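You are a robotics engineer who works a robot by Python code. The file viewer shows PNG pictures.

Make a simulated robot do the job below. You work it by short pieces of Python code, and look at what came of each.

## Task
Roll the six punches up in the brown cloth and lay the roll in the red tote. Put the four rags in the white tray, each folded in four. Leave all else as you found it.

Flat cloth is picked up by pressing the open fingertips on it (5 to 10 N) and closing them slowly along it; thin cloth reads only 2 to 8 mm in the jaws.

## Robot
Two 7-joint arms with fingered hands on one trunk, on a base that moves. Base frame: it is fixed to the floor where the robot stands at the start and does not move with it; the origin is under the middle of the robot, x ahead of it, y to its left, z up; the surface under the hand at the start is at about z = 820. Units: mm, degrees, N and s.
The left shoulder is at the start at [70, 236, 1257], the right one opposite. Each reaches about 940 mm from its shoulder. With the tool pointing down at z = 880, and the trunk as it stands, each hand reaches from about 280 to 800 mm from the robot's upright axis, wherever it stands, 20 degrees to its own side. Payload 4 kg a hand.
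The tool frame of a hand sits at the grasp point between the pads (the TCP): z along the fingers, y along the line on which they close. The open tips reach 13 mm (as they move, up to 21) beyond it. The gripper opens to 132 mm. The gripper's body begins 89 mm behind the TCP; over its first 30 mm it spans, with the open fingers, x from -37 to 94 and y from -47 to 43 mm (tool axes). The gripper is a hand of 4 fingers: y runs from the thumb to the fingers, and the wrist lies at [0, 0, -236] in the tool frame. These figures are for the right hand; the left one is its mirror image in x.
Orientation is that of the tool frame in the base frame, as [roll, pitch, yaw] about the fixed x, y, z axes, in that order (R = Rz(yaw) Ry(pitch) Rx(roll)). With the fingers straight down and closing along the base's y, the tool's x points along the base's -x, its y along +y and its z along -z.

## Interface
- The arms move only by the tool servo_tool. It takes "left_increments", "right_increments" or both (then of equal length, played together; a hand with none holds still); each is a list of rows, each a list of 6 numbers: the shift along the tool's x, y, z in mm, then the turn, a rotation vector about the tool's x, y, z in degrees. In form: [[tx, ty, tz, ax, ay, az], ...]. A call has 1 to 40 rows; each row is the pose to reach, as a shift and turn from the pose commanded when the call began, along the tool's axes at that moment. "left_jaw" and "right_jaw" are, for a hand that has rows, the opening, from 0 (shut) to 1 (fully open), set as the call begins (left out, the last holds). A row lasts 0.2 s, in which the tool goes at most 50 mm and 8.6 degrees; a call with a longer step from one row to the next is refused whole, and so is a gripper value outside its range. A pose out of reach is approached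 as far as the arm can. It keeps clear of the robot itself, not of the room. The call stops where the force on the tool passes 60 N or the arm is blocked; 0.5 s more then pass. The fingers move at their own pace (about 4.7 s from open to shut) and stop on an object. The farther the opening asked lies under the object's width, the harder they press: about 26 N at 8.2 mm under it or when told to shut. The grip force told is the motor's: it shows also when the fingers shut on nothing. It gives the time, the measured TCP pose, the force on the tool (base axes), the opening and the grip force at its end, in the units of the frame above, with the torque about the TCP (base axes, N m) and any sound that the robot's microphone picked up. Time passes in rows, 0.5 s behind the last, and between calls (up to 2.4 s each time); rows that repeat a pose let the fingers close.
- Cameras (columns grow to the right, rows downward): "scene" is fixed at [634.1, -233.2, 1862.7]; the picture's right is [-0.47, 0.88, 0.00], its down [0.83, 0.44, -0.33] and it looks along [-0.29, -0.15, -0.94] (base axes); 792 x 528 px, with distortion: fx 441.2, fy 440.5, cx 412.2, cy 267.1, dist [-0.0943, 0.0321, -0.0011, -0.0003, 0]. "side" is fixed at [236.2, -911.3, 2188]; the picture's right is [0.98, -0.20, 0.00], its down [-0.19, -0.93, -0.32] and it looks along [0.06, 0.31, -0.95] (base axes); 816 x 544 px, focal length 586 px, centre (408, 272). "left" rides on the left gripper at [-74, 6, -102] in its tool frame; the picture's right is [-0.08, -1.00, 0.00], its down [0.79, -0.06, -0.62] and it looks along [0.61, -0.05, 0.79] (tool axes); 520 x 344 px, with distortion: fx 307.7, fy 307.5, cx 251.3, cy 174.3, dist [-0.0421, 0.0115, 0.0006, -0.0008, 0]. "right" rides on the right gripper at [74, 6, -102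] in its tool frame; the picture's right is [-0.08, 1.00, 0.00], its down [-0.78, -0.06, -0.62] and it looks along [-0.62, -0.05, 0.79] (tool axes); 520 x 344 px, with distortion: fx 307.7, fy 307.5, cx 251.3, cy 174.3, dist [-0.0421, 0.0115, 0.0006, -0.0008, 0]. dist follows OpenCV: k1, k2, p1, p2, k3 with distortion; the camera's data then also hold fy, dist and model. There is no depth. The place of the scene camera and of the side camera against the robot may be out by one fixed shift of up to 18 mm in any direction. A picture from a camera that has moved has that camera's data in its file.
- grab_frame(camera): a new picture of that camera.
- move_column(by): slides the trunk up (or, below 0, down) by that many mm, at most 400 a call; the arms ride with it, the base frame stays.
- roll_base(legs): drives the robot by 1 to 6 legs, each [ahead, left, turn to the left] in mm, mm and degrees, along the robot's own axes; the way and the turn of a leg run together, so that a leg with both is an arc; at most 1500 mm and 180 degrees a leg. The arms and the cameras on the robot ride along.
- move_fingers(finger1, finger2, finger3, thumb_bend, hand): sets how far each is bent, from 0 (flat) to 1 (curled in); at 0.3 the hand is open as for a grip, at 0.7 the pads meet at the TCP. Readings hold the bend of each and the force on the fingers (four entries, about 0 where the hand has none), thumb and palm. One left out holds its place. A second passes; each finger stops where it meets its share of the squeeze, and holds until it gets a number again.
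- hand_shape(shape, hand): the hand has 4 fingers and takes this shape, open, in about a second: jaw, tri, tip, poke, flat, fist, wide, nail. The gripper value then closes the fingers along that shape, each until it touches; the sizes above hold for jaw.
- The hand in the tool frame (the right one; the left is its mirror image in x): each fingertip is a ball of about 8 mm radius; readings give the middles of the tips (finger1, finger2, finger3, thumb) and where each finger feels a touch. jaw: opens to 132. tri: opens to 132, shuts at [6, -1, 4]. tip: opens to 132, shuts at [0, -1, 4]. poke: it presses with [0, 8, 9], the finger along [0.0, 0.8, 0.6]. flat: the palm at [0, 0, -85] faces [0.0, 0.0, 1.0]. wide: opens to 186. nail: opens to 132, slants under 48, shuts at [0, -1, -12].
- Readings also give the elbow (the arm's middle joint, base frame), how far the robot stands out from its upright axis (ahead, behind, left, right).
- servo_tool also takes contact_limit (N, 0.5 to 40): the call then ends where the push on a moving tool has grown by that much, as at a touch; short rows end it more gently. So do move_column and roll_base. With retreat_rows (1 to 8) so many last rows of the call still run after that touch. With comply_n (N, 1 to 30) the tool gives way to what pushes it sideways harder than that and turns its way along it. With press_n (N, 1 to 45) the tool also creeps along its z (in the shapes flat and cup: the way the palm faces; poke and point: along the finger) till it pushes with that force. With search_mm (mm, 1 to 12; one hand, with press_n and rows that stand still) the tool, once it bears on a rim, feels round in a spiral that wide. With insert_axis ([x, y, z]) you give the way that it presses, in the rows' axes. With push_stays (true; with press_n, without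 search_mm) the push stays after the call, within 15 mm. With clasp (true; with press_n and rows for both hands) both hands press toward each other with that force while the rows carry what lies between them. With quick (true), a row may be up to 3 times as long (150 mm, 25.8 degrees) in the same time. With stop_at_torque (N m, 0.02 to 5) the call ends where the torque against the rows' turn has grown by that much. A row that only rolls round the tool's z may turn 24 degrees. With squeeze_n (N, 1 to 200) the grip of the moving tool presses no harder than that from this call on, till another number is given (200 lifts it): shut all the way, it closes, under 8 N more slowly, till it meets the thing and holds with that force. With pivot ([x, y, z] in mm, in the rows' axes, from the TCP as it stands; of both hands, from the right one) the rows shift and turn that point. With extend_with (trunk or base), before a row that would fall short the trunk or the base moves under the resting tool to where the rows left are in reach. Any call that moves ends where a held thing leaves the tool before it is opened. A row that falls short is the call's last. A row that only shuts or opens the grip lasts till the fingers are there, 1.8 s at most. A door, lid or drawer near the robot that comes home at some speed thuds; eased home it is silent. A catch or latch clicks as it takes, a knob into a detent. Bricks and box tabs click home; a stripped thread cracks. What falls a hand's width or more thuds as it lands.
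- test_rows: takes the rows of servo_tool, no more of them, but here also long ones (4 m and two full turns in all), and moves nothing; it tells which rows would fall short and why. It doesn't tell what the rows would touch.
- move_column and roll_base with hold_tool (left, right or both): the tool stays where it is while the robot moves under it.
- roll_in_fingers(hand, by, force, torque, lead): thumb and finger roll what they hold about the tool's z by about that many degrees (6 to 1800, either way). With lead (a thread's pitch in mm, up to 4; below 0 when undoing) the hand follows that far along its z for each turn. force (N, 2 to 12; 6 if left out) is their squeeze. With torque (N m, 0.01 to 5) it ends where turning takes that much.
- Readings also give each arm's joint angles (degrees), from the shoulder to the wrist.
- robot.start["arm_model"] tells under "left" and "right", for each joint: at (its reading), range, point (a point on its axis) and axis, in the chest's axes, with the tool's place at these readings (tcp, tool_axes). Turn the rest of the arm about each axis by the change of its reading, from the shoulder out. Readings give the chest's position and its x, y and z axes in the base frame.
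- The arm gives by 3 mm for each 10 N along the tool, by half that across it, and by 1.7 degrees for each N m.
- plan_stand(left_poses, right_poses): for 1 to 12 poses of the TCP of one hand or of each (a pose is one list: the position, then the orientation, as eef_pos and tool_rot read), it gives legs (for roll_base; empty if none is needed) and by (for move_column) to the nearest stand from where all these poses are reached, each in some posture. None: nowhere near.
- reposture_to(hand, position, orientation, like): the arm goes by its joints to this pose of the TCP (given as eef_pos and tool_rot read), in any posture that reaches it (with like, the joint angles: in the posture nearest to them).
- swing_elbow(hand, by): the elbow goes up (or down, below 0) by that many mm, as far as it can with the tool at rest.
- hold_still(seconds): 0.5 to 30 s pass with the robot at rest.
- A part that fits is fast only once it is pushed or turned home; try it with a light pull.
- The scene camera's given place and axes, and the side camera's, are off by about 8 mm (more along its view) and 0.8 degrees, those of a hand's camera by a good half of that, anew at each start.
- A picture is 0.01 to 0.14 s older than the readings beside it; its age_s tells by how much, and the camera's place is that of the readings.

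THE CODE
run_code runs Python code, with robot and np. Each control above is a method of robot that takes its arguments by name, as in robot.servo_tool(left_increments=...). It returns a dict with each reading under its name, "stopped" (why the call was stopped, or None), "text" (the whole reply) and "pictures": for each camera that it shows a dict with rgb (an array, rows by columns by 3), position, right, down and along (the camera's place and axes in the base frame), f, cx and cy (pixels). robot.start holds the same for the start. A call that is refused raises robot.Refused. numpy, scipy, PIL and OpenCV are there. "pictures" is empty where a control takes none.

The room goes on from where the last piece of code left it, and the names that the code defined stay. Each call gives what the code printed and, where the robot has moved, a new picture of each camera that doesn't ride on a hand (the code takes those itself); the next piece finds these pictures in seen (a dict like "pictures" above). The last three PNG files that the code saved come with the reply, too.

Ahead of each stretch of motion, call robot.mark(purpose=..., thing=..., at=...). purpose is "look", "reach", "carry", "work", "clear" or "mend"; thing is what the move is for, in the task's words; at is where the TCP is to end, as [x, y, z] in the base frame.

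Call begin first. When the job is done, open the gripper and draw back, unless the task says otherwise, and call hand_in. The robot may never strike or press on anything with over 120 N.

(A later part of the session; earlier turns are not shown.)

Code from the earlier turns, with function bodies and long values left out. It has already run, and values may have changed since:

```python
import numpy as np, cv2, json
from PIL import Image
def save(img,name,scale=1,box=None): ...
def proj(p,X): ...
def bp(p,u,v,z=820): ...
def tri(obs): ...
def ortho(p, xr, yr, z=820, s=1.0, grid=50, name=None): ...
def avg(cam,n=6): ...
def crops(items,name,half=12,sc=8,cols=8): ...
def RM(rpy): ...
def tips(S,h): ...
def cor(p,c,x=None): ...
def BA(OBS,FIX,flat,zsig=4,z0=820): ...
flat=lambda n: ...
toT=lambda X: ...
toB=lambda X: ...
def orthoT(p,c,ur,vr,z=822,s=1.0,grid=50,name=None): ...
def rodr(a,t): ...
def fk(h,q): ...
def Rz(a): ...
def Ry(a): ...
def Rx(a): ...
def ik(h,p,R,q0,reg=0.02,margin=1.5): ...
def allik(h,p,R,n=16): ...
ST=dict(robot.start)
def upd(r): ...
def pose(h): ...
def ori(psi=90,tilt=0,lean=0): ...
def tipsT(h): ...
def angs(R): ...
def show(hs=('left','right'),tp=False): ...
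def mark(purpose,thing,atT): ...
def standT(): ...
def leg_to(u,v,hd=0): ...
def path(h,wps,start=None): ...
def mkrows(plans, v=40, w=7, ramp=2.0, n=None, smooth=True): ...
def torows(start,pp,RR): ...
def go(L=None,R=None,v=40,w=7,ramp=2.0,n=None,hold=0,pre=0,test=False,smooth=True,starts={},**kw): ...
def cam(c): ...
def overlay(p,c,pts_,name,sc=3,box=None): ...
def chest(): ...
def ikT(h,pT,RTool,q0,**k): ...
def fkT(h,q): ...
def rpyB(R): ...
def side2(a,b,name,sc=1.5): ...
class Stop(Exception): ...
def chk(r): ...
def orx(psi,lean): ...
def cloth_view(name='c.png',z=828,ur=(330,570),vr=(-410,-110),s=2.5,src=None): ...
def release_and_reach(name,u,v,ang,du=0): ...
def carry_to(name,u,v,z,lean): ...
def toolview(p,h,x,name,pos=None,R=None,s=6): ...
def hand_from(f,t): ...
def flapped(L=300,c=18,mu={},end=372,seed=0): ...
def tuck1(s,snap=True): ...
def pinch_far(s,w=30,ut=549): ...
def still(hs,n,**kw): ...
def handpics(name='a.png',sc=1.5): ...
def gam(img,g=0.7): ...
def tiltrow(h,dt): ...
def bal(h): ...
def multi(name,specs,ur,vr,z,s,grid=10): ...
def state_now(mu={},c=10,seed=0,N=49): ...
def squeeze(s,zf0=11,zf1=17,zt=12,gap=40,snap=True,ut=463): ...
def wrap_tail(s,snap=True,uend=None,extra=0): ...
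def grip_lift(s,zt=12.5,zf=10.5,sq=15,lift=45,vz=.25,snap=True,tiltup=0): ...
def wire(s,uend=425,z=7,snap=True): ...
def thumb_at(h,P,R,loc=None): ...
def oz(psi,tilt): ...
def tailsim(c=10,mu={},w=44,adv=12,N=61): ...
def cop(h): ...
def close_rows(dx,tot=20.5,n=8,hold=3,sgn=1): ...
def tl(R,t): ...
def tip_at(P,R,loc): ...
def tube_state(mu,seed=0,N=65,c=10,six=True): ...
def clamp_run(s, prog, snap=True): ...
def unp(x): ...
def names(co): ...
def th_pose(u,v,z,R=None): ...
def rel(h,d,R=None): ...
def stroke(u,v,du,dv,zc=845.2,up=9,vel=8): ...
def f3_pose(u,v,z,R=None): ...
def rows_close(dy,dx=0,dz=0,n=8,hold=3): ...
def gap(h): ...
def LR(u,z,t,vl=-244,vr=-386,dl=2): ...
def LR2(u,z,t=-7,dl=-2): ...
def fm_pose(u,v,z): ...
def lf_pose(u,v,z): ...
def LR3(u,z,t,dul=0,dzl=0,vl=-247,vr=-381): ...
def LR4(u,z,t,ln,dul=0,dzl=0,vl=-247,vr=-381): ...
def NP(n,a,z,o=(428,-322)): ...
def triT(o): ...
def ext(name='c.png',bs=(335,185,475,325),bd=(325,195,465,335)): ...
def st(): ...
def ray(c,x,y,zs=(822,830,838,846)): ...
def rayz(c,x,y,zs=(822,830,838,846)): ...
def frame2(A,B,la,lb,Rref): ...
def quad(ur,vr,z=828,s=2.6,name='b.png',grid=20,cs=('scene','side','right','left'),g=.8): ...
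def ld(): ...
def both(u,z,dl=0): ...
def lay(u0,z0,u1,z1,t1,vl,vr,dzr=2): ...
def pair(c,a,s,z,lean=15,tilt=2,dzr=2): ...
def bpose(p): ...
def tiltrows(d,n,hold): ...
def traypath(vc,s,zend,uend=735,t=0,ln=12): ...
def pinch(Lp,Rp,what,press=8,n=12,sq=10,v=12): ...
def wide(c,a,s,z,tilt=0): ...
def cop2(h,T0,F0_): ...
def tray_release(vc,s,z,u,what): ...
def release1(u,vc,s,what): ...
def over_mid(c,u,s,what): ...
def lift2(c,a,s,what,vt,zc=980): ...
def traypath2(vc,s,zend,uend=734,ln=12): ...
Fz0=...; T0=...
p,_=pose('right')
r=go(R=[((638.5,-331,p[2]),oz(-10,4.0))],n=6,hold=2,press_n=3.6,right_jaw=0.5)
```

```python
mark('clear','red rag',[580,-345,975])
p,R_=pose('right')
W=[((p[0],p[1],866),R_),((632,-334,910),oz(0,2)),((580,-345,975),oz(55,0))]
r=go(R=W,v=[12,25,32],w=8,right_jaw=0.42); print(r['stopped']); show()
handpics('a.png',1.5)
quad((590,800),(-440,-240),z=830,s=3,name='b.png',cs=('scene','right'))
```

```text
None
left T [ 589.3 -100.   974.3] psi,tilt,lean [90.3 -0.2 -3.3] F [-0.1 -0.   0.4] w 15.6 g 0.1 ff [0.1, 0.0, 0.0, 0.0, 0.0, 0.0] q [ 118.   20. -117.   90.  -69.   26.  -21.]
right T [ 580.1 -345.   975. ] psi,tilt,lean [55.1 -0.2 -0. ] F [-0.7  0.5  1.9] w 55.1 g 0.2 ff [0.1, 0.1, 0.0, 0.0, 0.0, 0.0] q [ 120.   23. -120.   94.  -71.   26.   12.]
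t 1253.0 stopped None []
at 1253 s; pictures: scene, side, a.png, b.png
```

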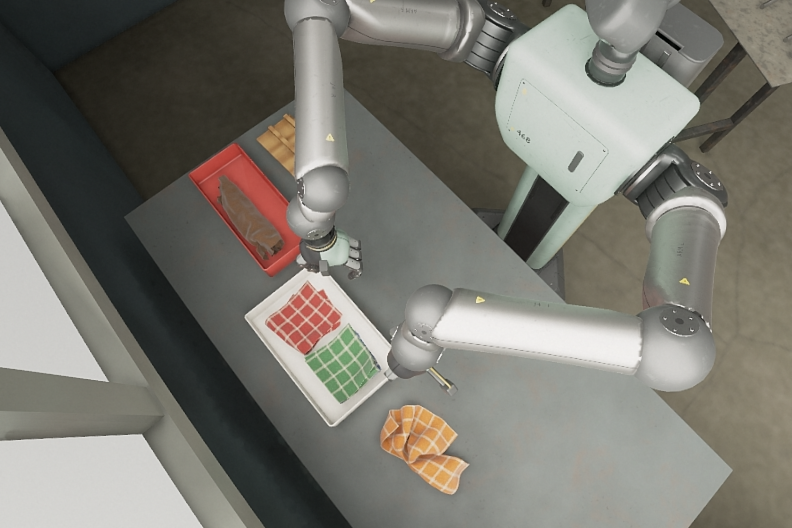

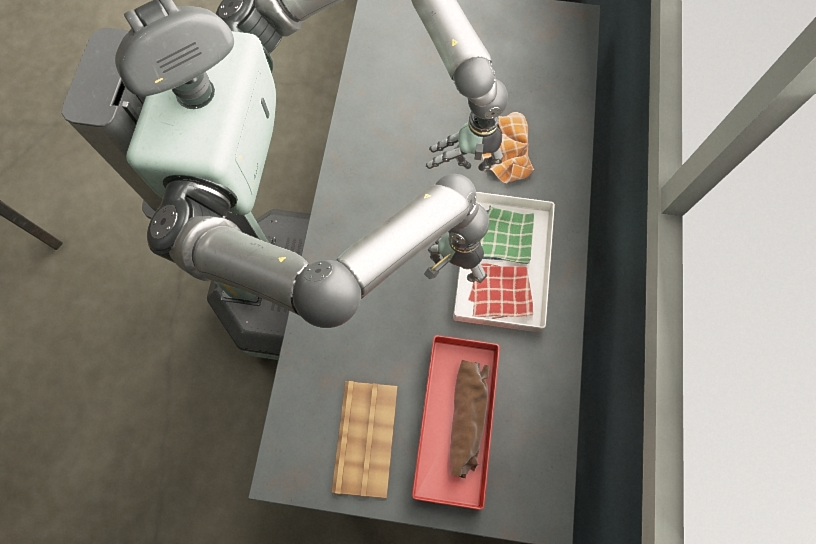

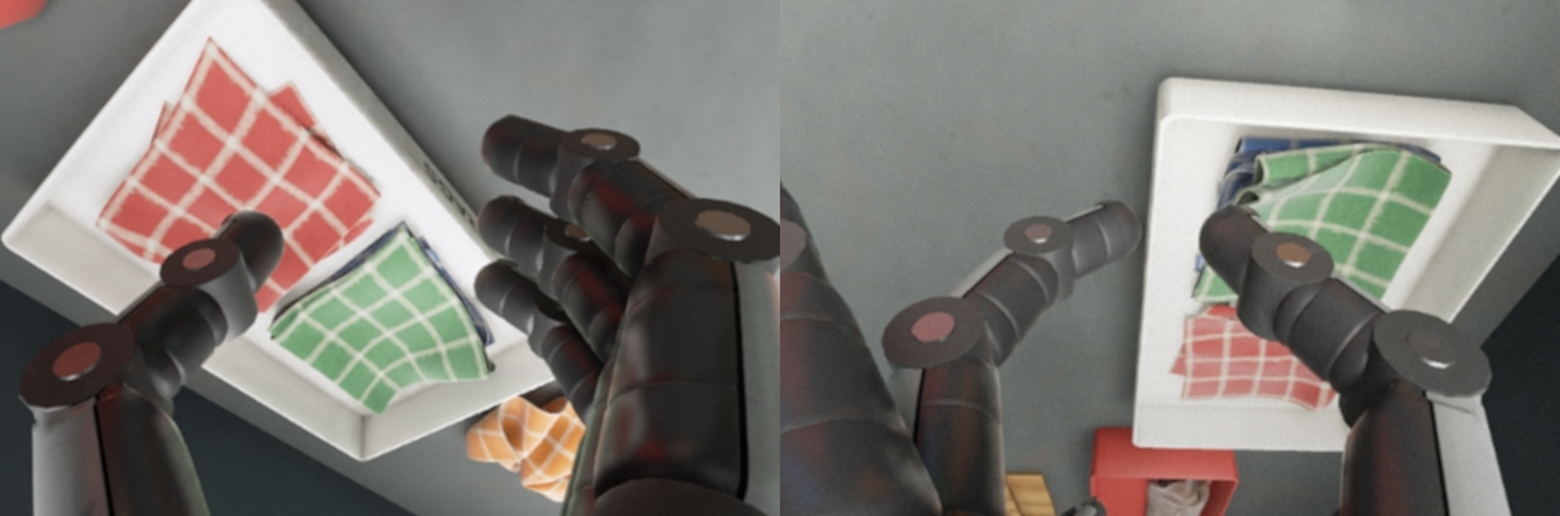

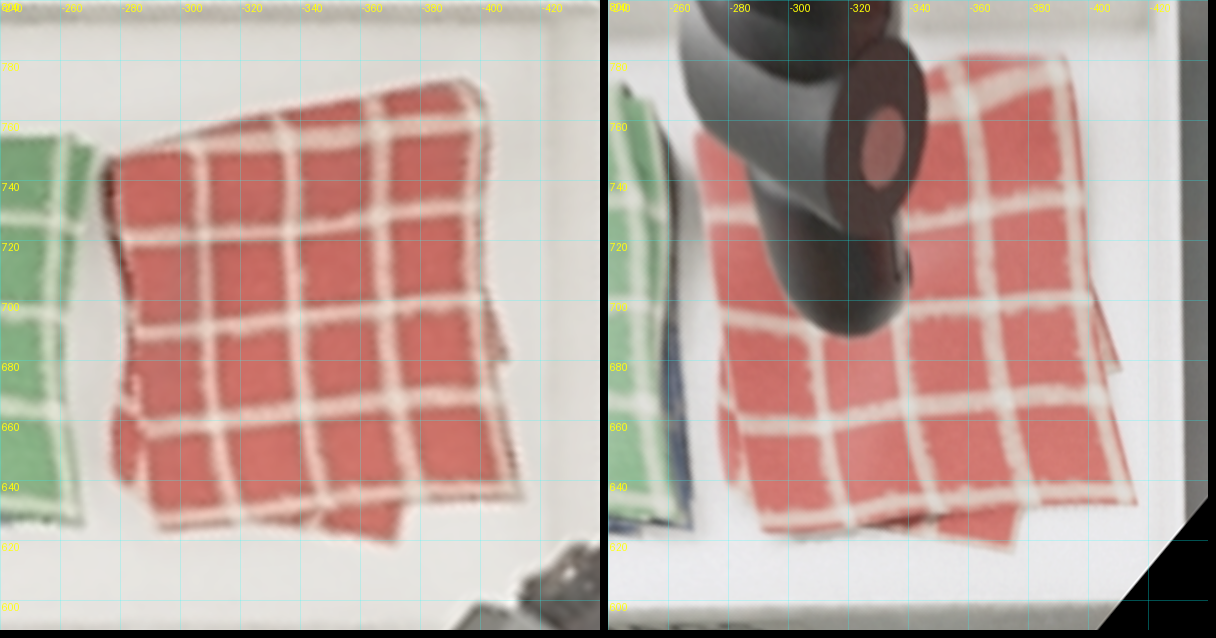

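```python
pr=avg('right',6); pl=avg('left',6)
def crop(p,box,sc): 
    return Image.fromarray(gam(p['rgb'],0.8)).crop(box).resize((int((box[2]-box[0])*sc),int((box[3]-box[1])*sc)),Image.LANCZOS)
crop(pr,(50,10,350,290),4.5).save('a.png')
crop(pl,(240,70,470,290),5).save('c.png')
quad((590,800),(-440,-110),z=832,s=2.7,name='b.png',cs=('scene','side'),grid=20)
```

```text
at 1253 s; pictures: a.png, c.png, b.png
```

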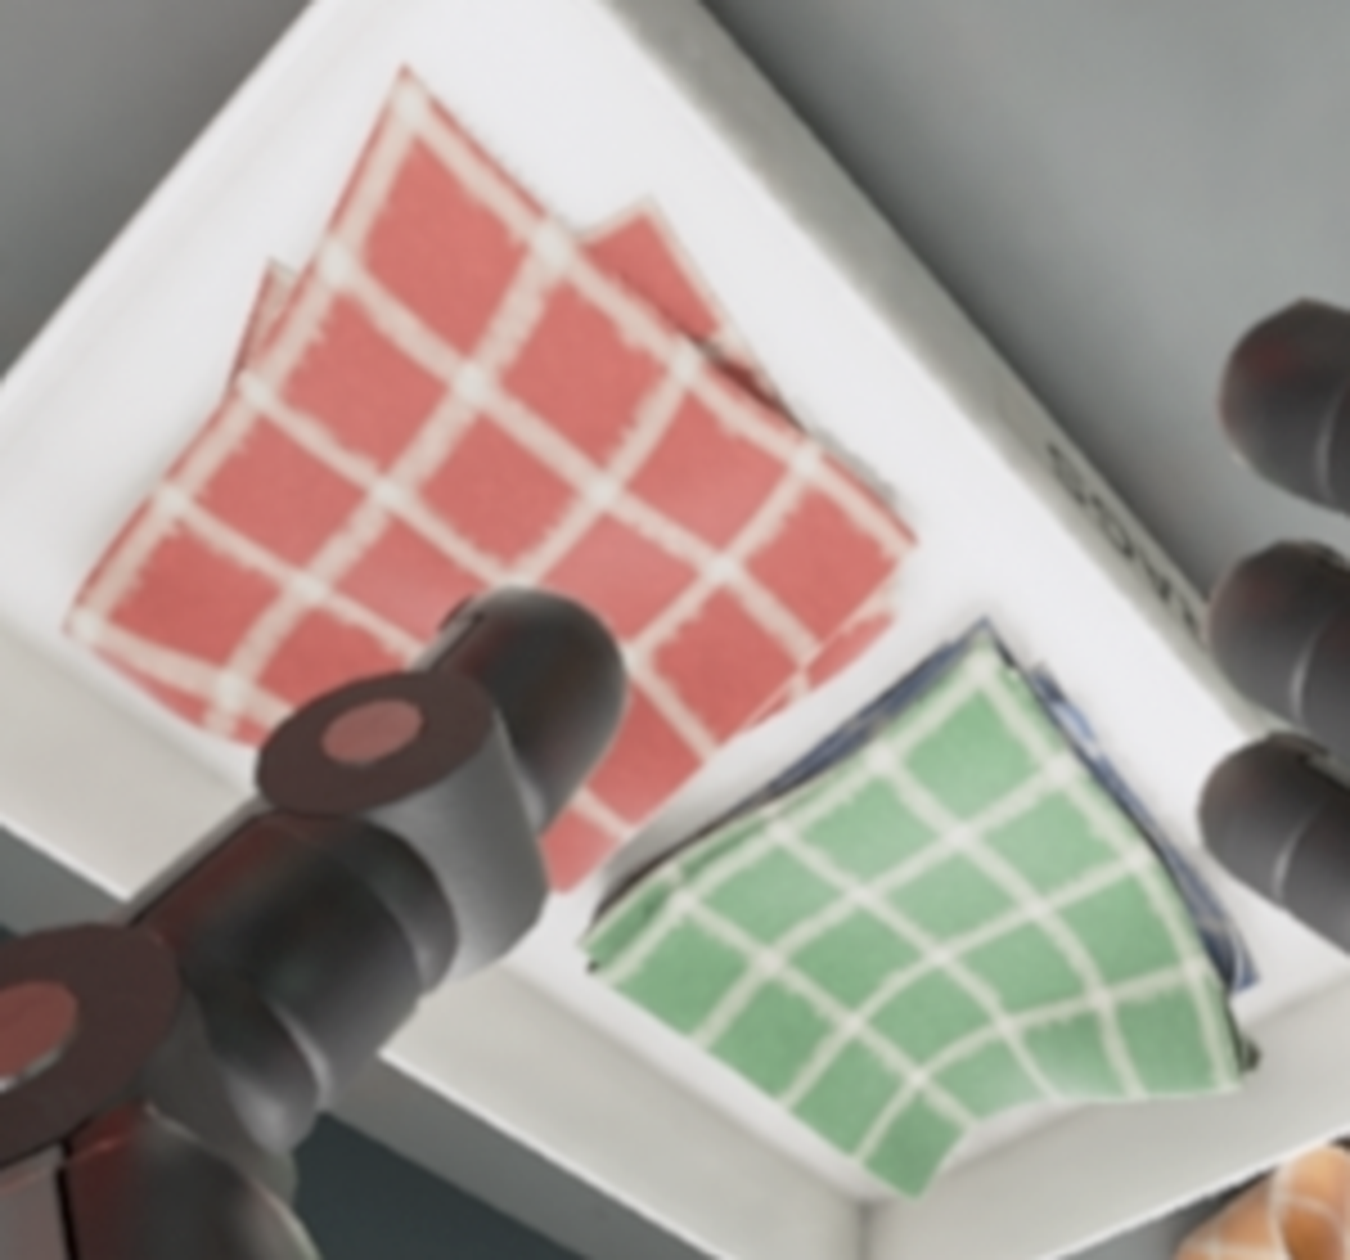

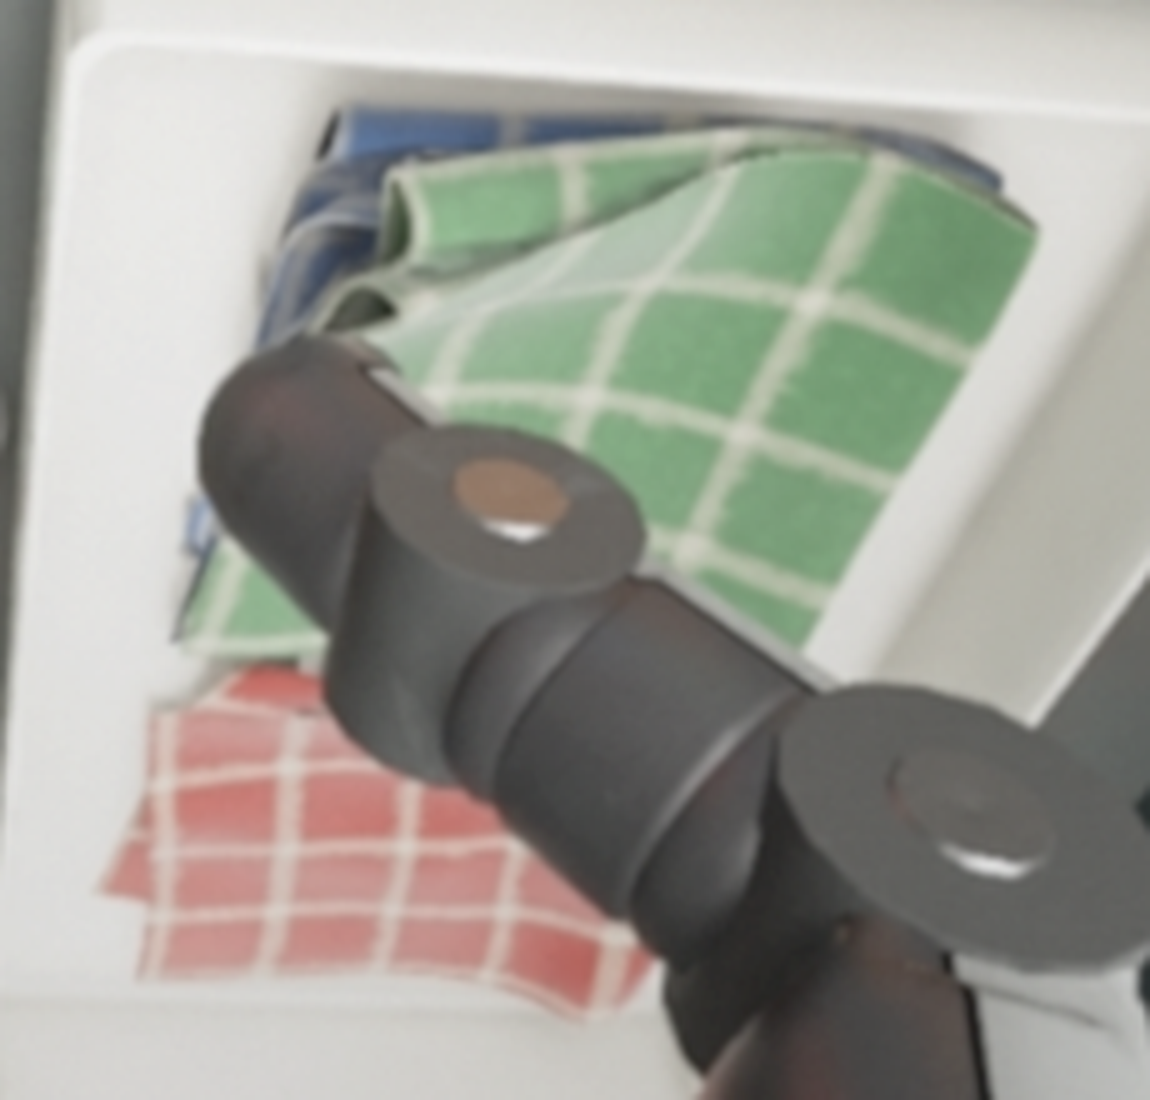

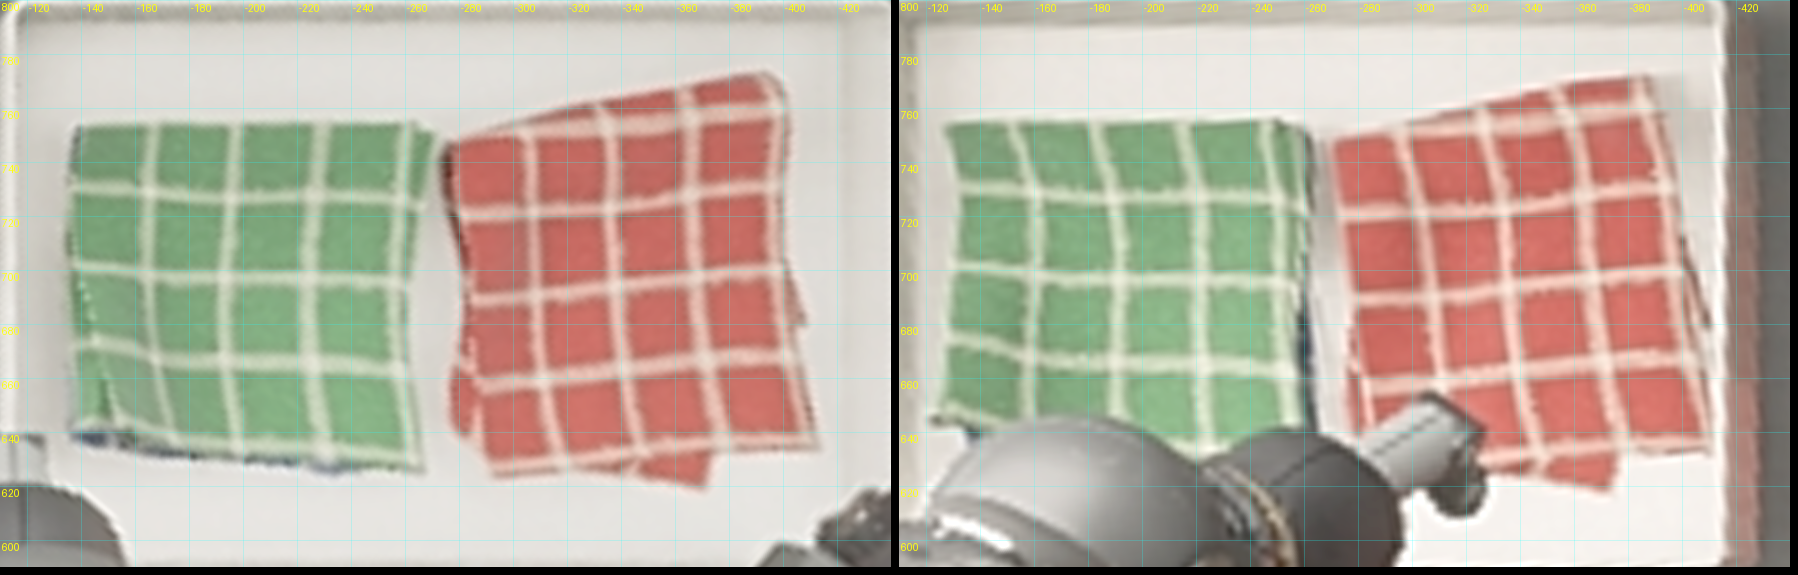

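```python
Rp=Rx(-8)@oz(-88,3)
W=[((615,-372,945),Rx(-3)@oz(-25,2)),((652,-398,885),Rx(-8)@oz(-85,3)),((655,-400,866),Rp)]
r=go(R=W,v=30,w=8,test=True)
for tl in (0,-20,-35):
    W2=W+[((655,-400,840),Rp),((650,-398,930),Rp),((590,-390,1080),Ry(tl*0.6)@oz(-88,0)),((470,-380,1185),Ry(tl)@oz(-88,0))]
    pl={'right':path('right',W2)}
    rows=torows((pl['right'][0][0],pl['right'][1][0]),pl['right'][0][1:],np.array(pl['right'][1][1:]))
    print(tl,(Ry(tl)@oz(-88,0))[:,2].round(2),robot.test_rows(right_increments=rows)['text'][:400])
```

```text
21 rows: every row is in reach
right fingertips at the last pose, as now bent (base frame): [[521.0, -587.0, 859.0], [514.0, -609.0, 862.0], [508.0, -631.0, 865.0], [445.0, -587.0, 861.0]]
0 [ 0.  0. -1.] every row is in reach
right fingertips at the last pose, as now bent (base frame): [[354.0, -506.0, 1180.0], [347.0, -528.0, 1180.0], [341.0, -550.0, 1180.0], [279.0, -506.0, 1182.0]]
-20 [ 0.34  0.   -0.94] every row is in reach
right fingertips at the last pose, as now bent (base frame): [[354.0, -506.0, 1192.0], [347.0, -528.0, 1192.0], [341.0, -550.0, 1193.0], [282.0, -507.0, 1169.0]]
-35 [ 0.57  0.   -0.82] right hand would fall short: row 7 (row 7: joint 5, 7 at its end (1 is at the shoulder); short by 45.0 mm and 6.0 degrees; the last pose is in reach with the trunk moved by -100.0 mm; with extend_with the robot looks for a place from which the rows are in reach)
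right fingertips at the last pose, as now bent (base frame): [[351.0, -505.0, 1200.0], [344.0, -527.0, 1201.0], [338.0, -549.0, 1202.0], 
at 1253 s; pictures: scene, side
```

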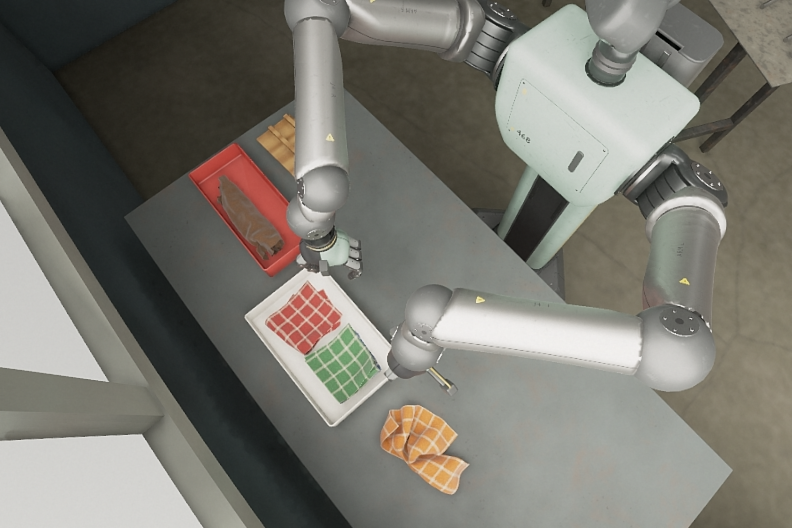

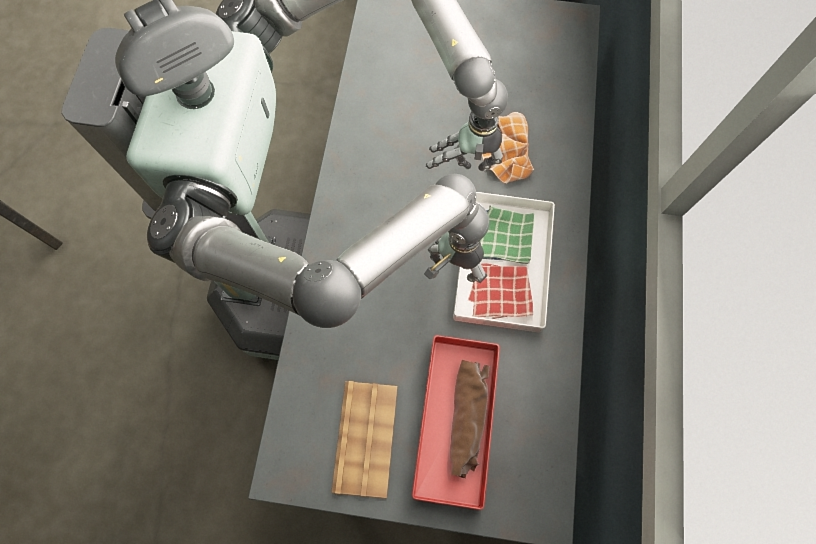

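```python
mark('mend','red rag',[654,-399,839])
chk(upd(robot.hand_shape(shape='tip',hand='right')))
W=[((615,-372,950),Rx(-3)@oz(-25,2)),((650,-396,900),Rx(-8)@oz(-82,3)),((654,-399,876),Rp)]
r=go(R=W,v=30,w=8,right_jaw=0.16,hold=1); chk(r); show(('right',),tp=True)
handpics('a.png',1.5)
quad((580,740),(-450,-320),z=828,s=4,name='b.png',cs=('right','left'))
```

```text
right T [ 653.6 -398.   875.2] psi,tilt,lean [-87.8  -2.8  -7.8] F [-0.7  0.7  2. ] w 21.1 g 0.1 ff [0.1, 0.0, 0.0, 0.1, 0.1, 0.1] q [ 103.   18. -119.   72.  -75.   12.  140.]
   tips [[23.0, 102.8, -12.7], [0.9, 19.0, 4.6], [-22.2, 103.5, -11.6], [-0.1, -19.8, 4.0]] bend [0.01, 0.63, 0.01, 0.64] T [[754.7, -369.0, 889.0], [672.7, -396.9, 871.3], [757.1, -413.9, 894.2], [634.0, -399.6, 870.4]]
t 1258.3 stopped None []
at 1258 s; pictures: scene, side, a.png, b.png
```

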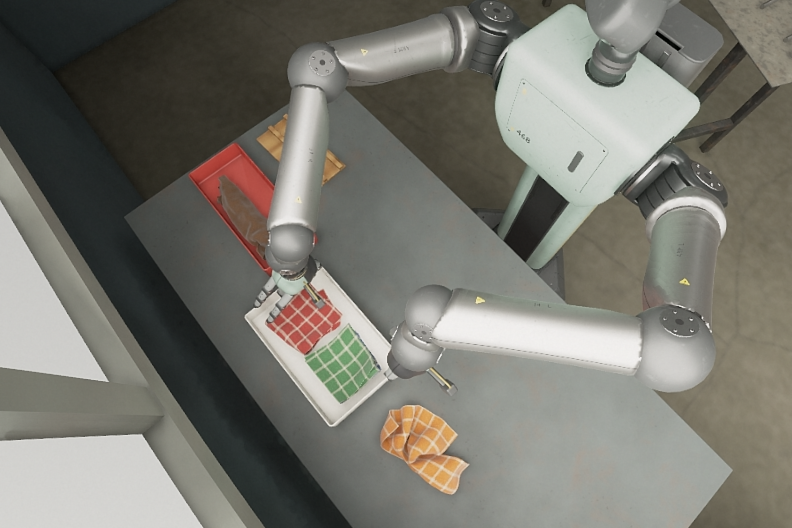

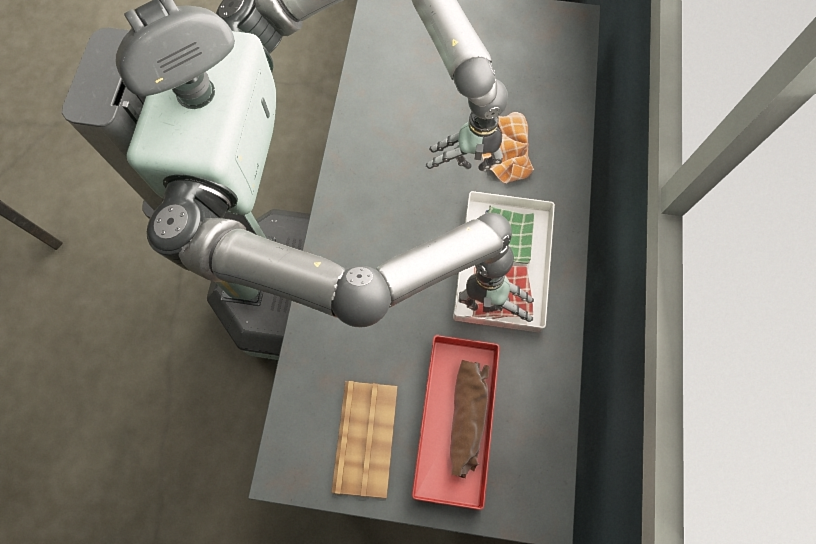

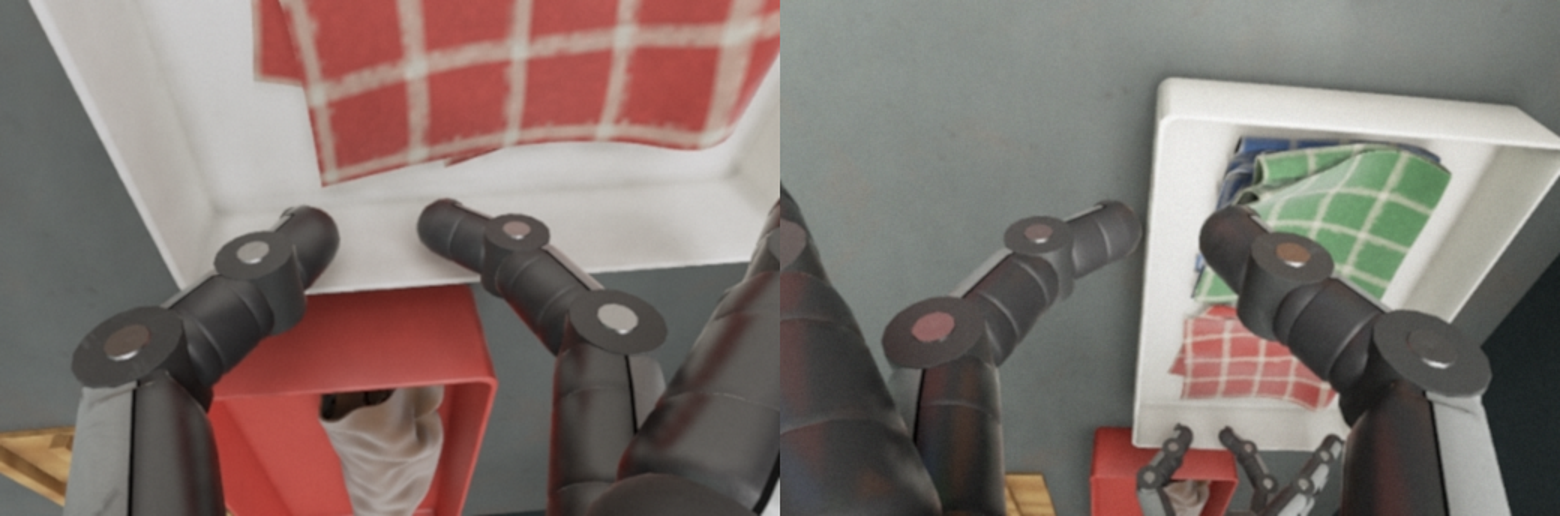

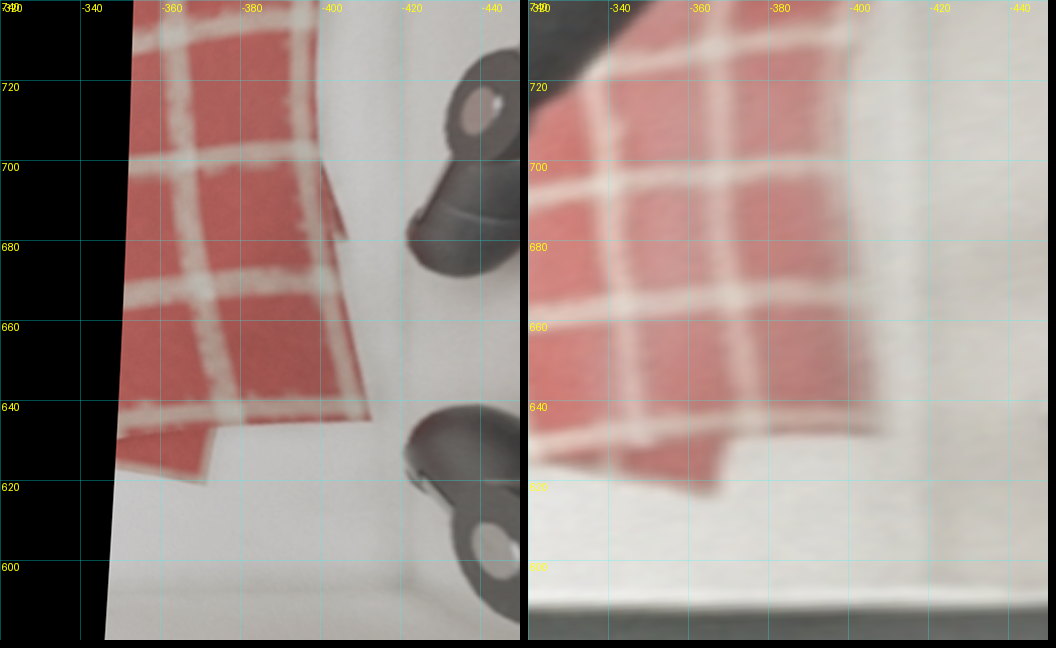

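```python
Rp=Rx(-8)@oz(-81,3.5)
mark('mend','red rag',[658.5,-396,839])
r=go(R=[((658.5,-396,856),Rp),((658.5,-396,842),Rp)],v=10,right_jaw=0.135); chk(r); show(('right',),tp=True)
r=still(('right',),5,press_n=9); print(cop2('right',T0,Fz0),tipsT('right').round(1).tolist(),ST['right_finger forces'],ST['right_touch'])
handpics('a.png',1.5)
```

```text
right T [ 659.3 -396.6  842.3] psi,tilt,lean [-81.2  -3.4  -7.4] F [-0.7  0.6  2.1] w 17.7 g 0.0 ff [0.0, 0.1, 0.0, 0.1, 0.0, 0.0] q [ 101.   17. -122.   71.  -70.   12.  135.]
   tips [[23.3, 101.0, -11.4], [0.3, 15.8, 5.2], [-23.3, 101.5, -11.0], [0.8, -17.9, 3.5]] bend [0.02, 0.65, 0.02, 0.65] T [[754.7, -356.2, 854.3], [675.2, -394.5, 837.7], [762.4, -401.8, 860.2], [641.8, -399.1, 838.0]]
t 1259.7 stopped None []
[ 3.2 -9.6  6.5] [[754.4, -356.1, 851.2], [676.4, -394.0, 834.7], [762.0, -401.7, 857.1], [640.8, -400.2, 835.4]] [0.1, 0.0, 0.0, 0.0, 0.0, 0.0] [[24.9, 78.0, 11.4], None, None, None]
at 1261 s; pictures: scene, side, a.png
```

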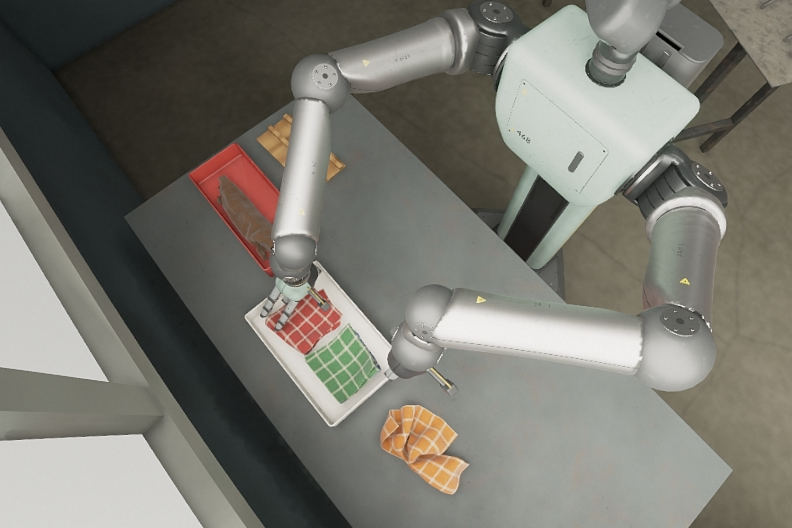

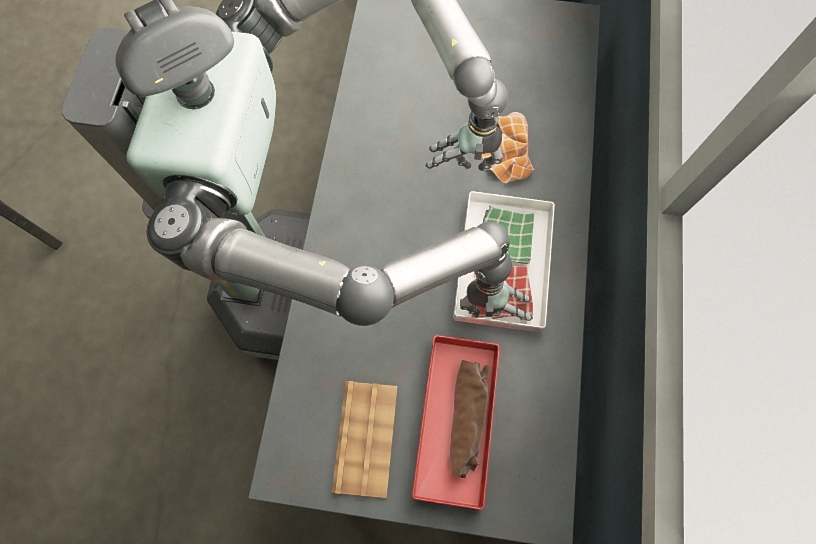

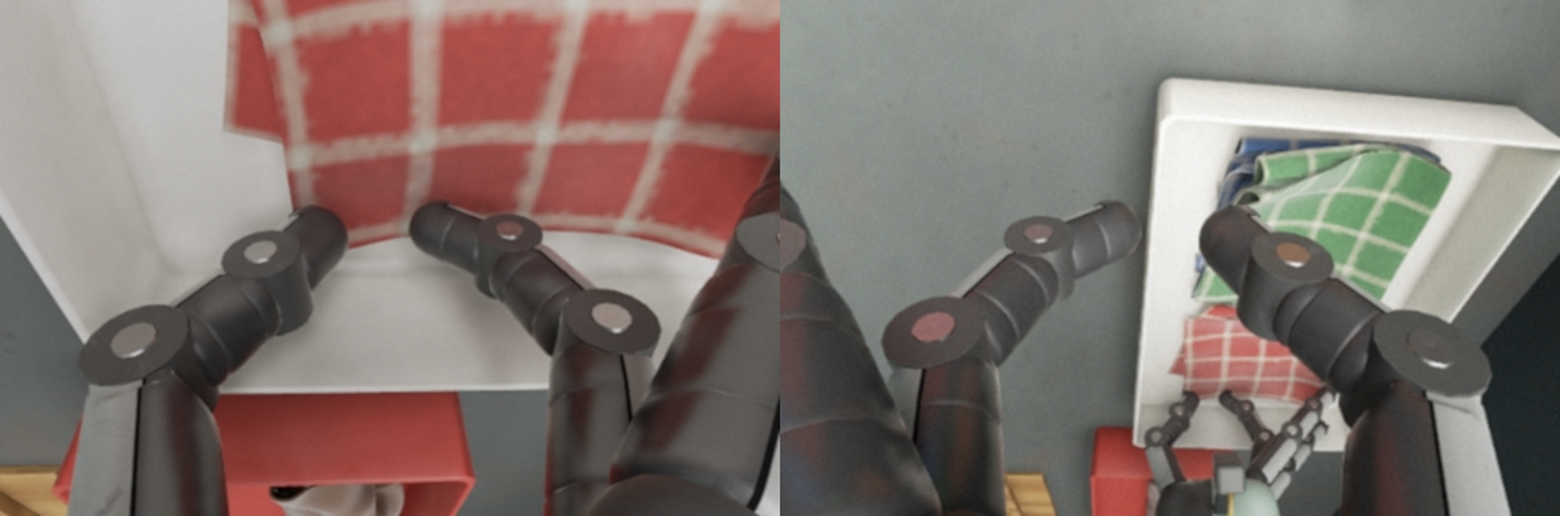

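```python
r=still(('right',),9,press_n=9,squeeze_n=11,right_jaw=0); chk(r); print('gap',gap('right')); show(('right',))
handpics('c.png',1.5)
if gap('right')>14:
    mark('mend','red rag',[650,-394,915])
    r=go(R=[((657,-395,860),Rp),((650,-392,915),Rx(-4)@oz(-81,2))],v=14,squeeze_n=12,right_jaw=0); chk(r); st()
    handpics('a.png',1.5)
```

```text
gap 12.5
right T [ 659.  -396.8  838.2] psi,tilt,lean [-81.2  -3.3  -7.3] F [-2.4  0.6  9. ] w 0.0 g 10.9 ff [0.0, 0.0, 0.1, 0.1, 0.0, 0.1] q [ 101.   17. -122.   70.  -70.   12.  134.]
t 1264.5 stopped None []
at 1265 s; pictures: scene, side, c.png
```

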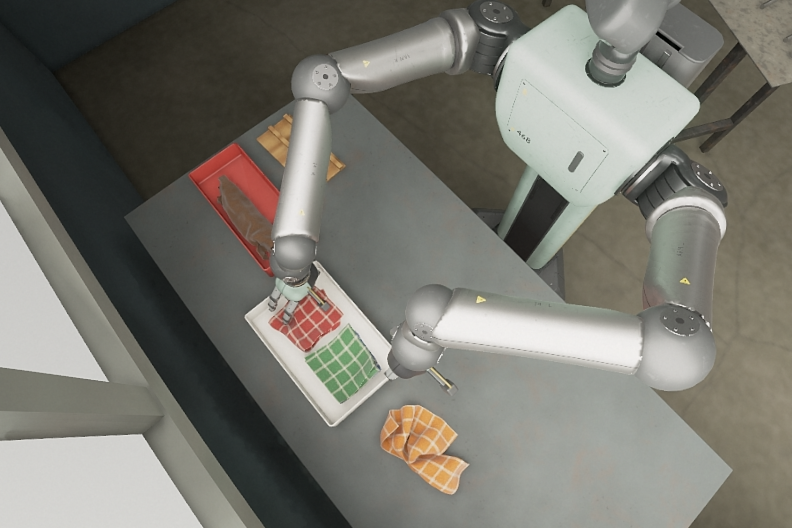

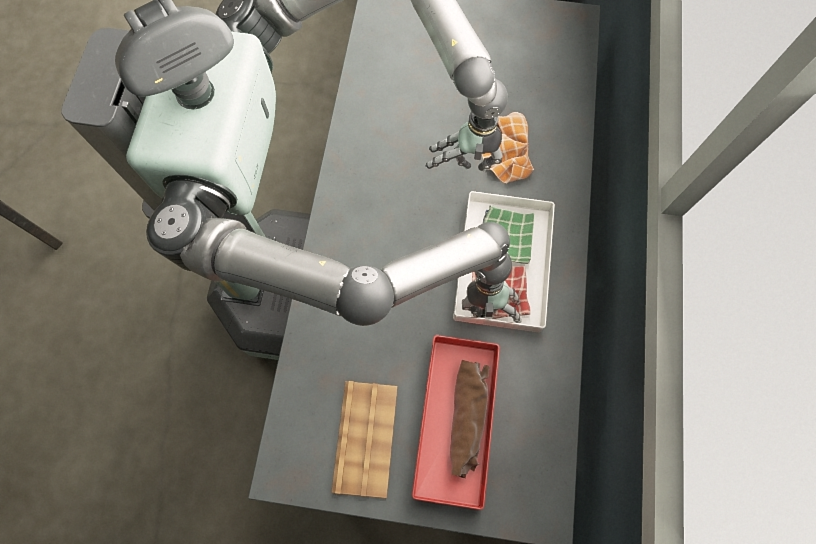

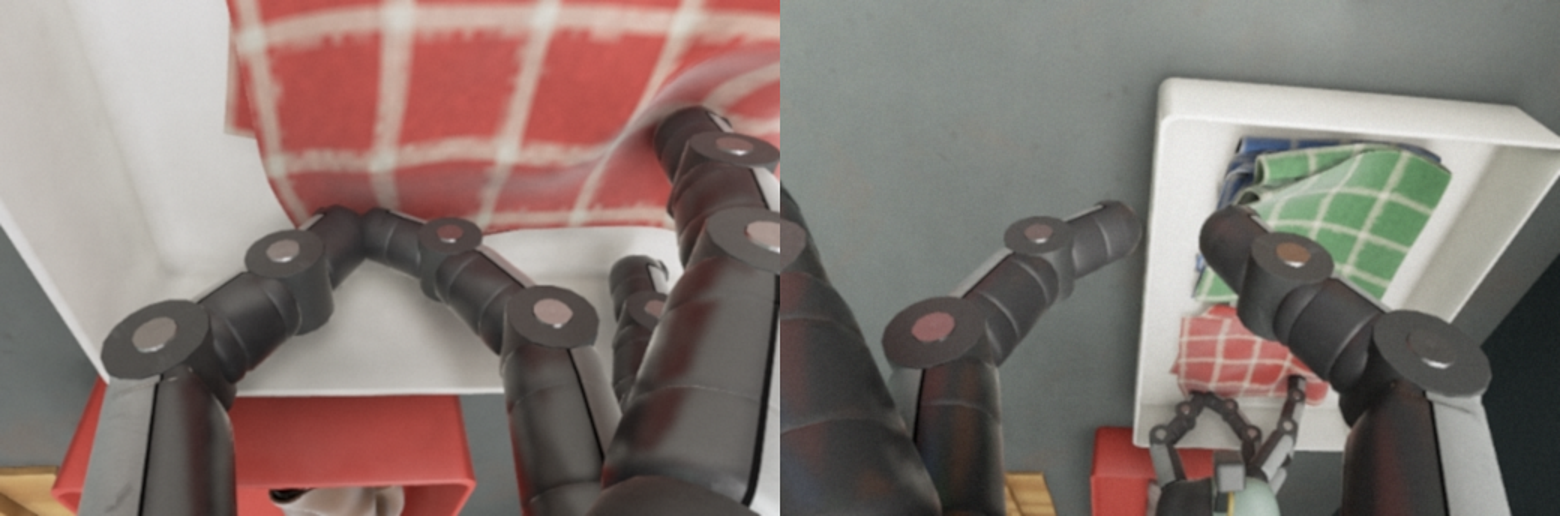

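```python
mark('mend','red rag',[657,-394,864])
Rp=Rx(-8)@oz(-81,6)
r=go(R=[((658,-395,852),Rp),((657,-394,866),Rp)],n=4,hold=1,right_jaw=0.06); print(r['stopped']); show(('right',),tp=True)
handpics('a.png',1.5)
quad((580,740),(-450,-320),z=827,s=4,name='b.png',cs=('right','left'))
```

```text
None
right T [ 657.  -394.5  863.8] psi,tilt,lean [-81.   -6.1  -7. ] F [-0.7  0.6  1.6] w 6.8 g 0.1 ff [0.1, 0.0, 0.0, 0.1, 0.0, 0.1] q [ 103.   20. -120.   76.  -71.    9.  137.]
   tips [[22.6, 100.4, -10.1], [0.0, 12.2, 4.6], [-23.4, 102.4, -11.6], [0.8, -12.9, 3.8]] bend [0.02, 0.68, 0.01, 0.68] T [[751.0, -354.3, 879.2], [669.4, -393.0, 860.3], [759.9, -398.8, 887.1], [644.6, -396.3, 858.8]]
t 1266.1 stopped None []
at 1266 s; pictures: scene, side, a.png, b.png
```

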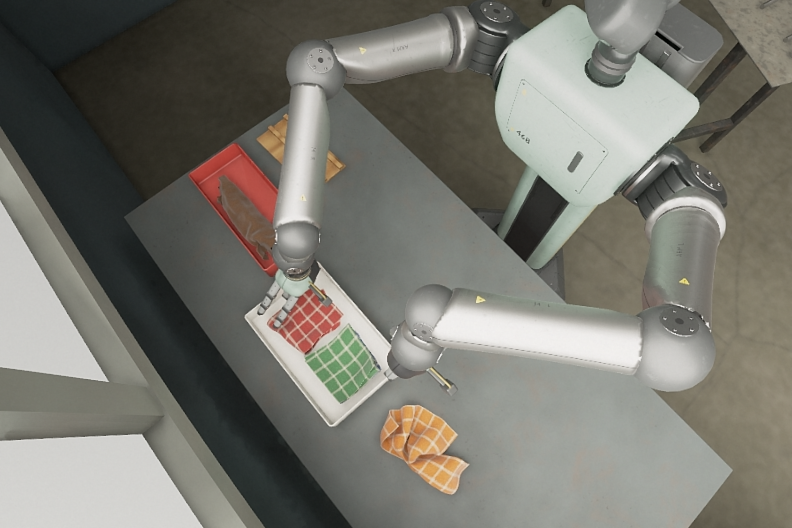

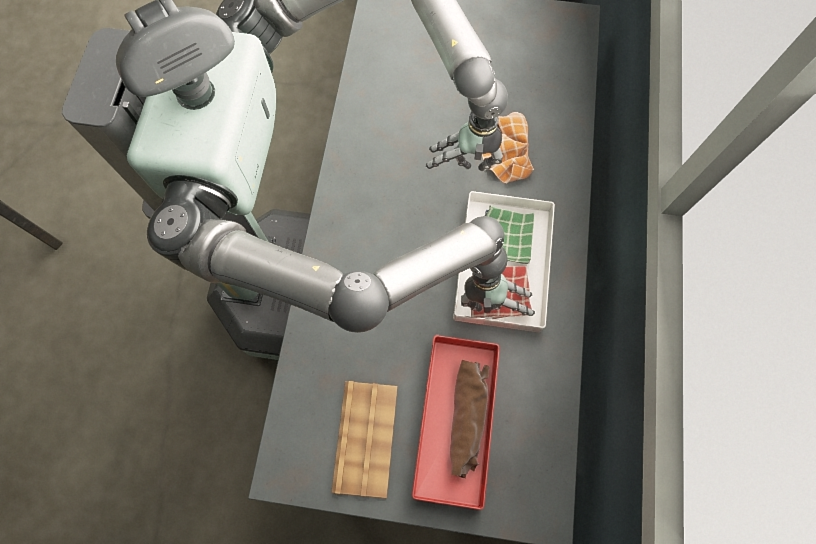

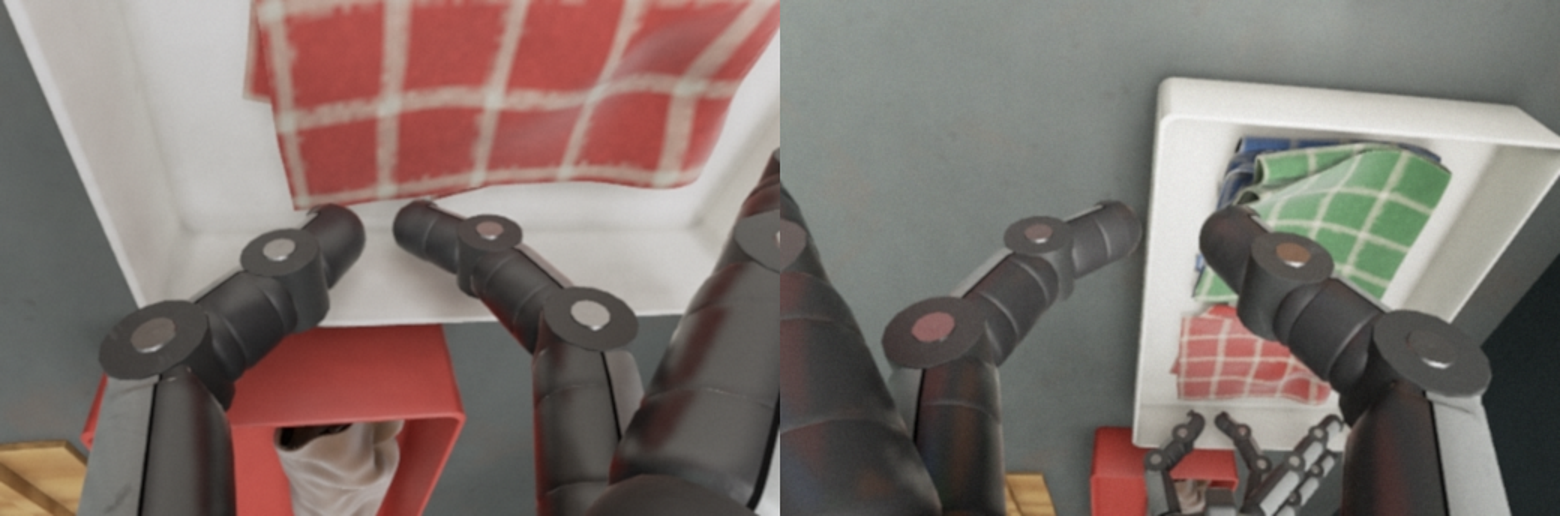

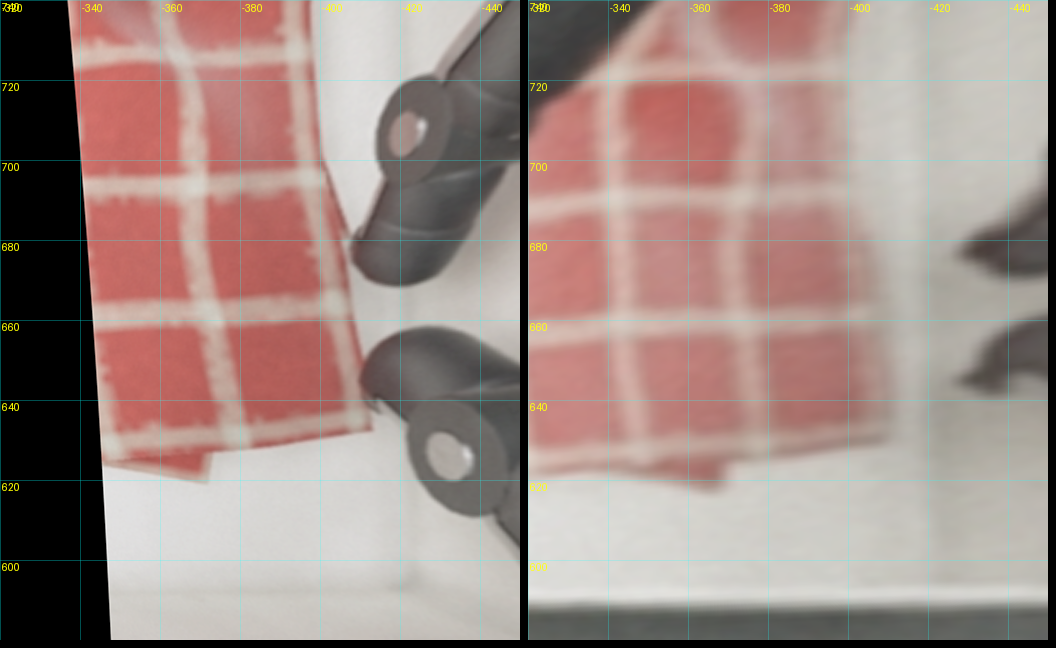

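```python
Rp=Rx(-3)@oz(-81,4.5)
mark('mend','red rag',[663,-394,839])
r=go(R=[((663,-394,858),Rp),((663,-394,843),Rp)],n=5,hold=1,right_jaw=0.21); chk(r); show(('right',),tp=True)
r=still(('right',),5,press_n=9.5); print(cop2('right',T0,Fz0),tipsT('right').round(1).tolist(),ST['right_finger forces'],ST['right_touch'])
handpics('a.png',1.5)
```

```text
right T [ 662.8 -394.3  842. ] psi,tilt,lean [-80.9  -4.6  -2.4] F [-0.8  0.5  2. ] w 26.9 g 0.0 ff [0.0, 0.0, 0.0, 0.1, 0.0, 0.0] q [ 100.   22. -119.   73.  -67.   11.  133.]
   tips [[22.8, 100.9, -9.8], [-0.1, 21.5, 5.7], [-23.4, 102.4, -11.6], [0.3, -22.7, 3.5]] bend [0.02, 0.61, 0.01, 0.62] T [[757.8, -355.1, 857.9], [684.5, -391.1, 837.9], [766.4, -400.3, 862.3], [640.7, -397.8, 836.8]]
t 1267.5 stopped None []
[ -1.6 -27.6   8.3] [[757.9, -354.8, 855.8], [685.4, -390.1, 836.9], [766.5, -400.1, 860.2], [640.6, -398.3, 835.4]] [0.0, 0.0, 0.0, 0.0, 0.0, 0.0] [[24.9, 78.0, 11.4], None, None, None]
at 1269 s; pictures: scene, side, a.png
```

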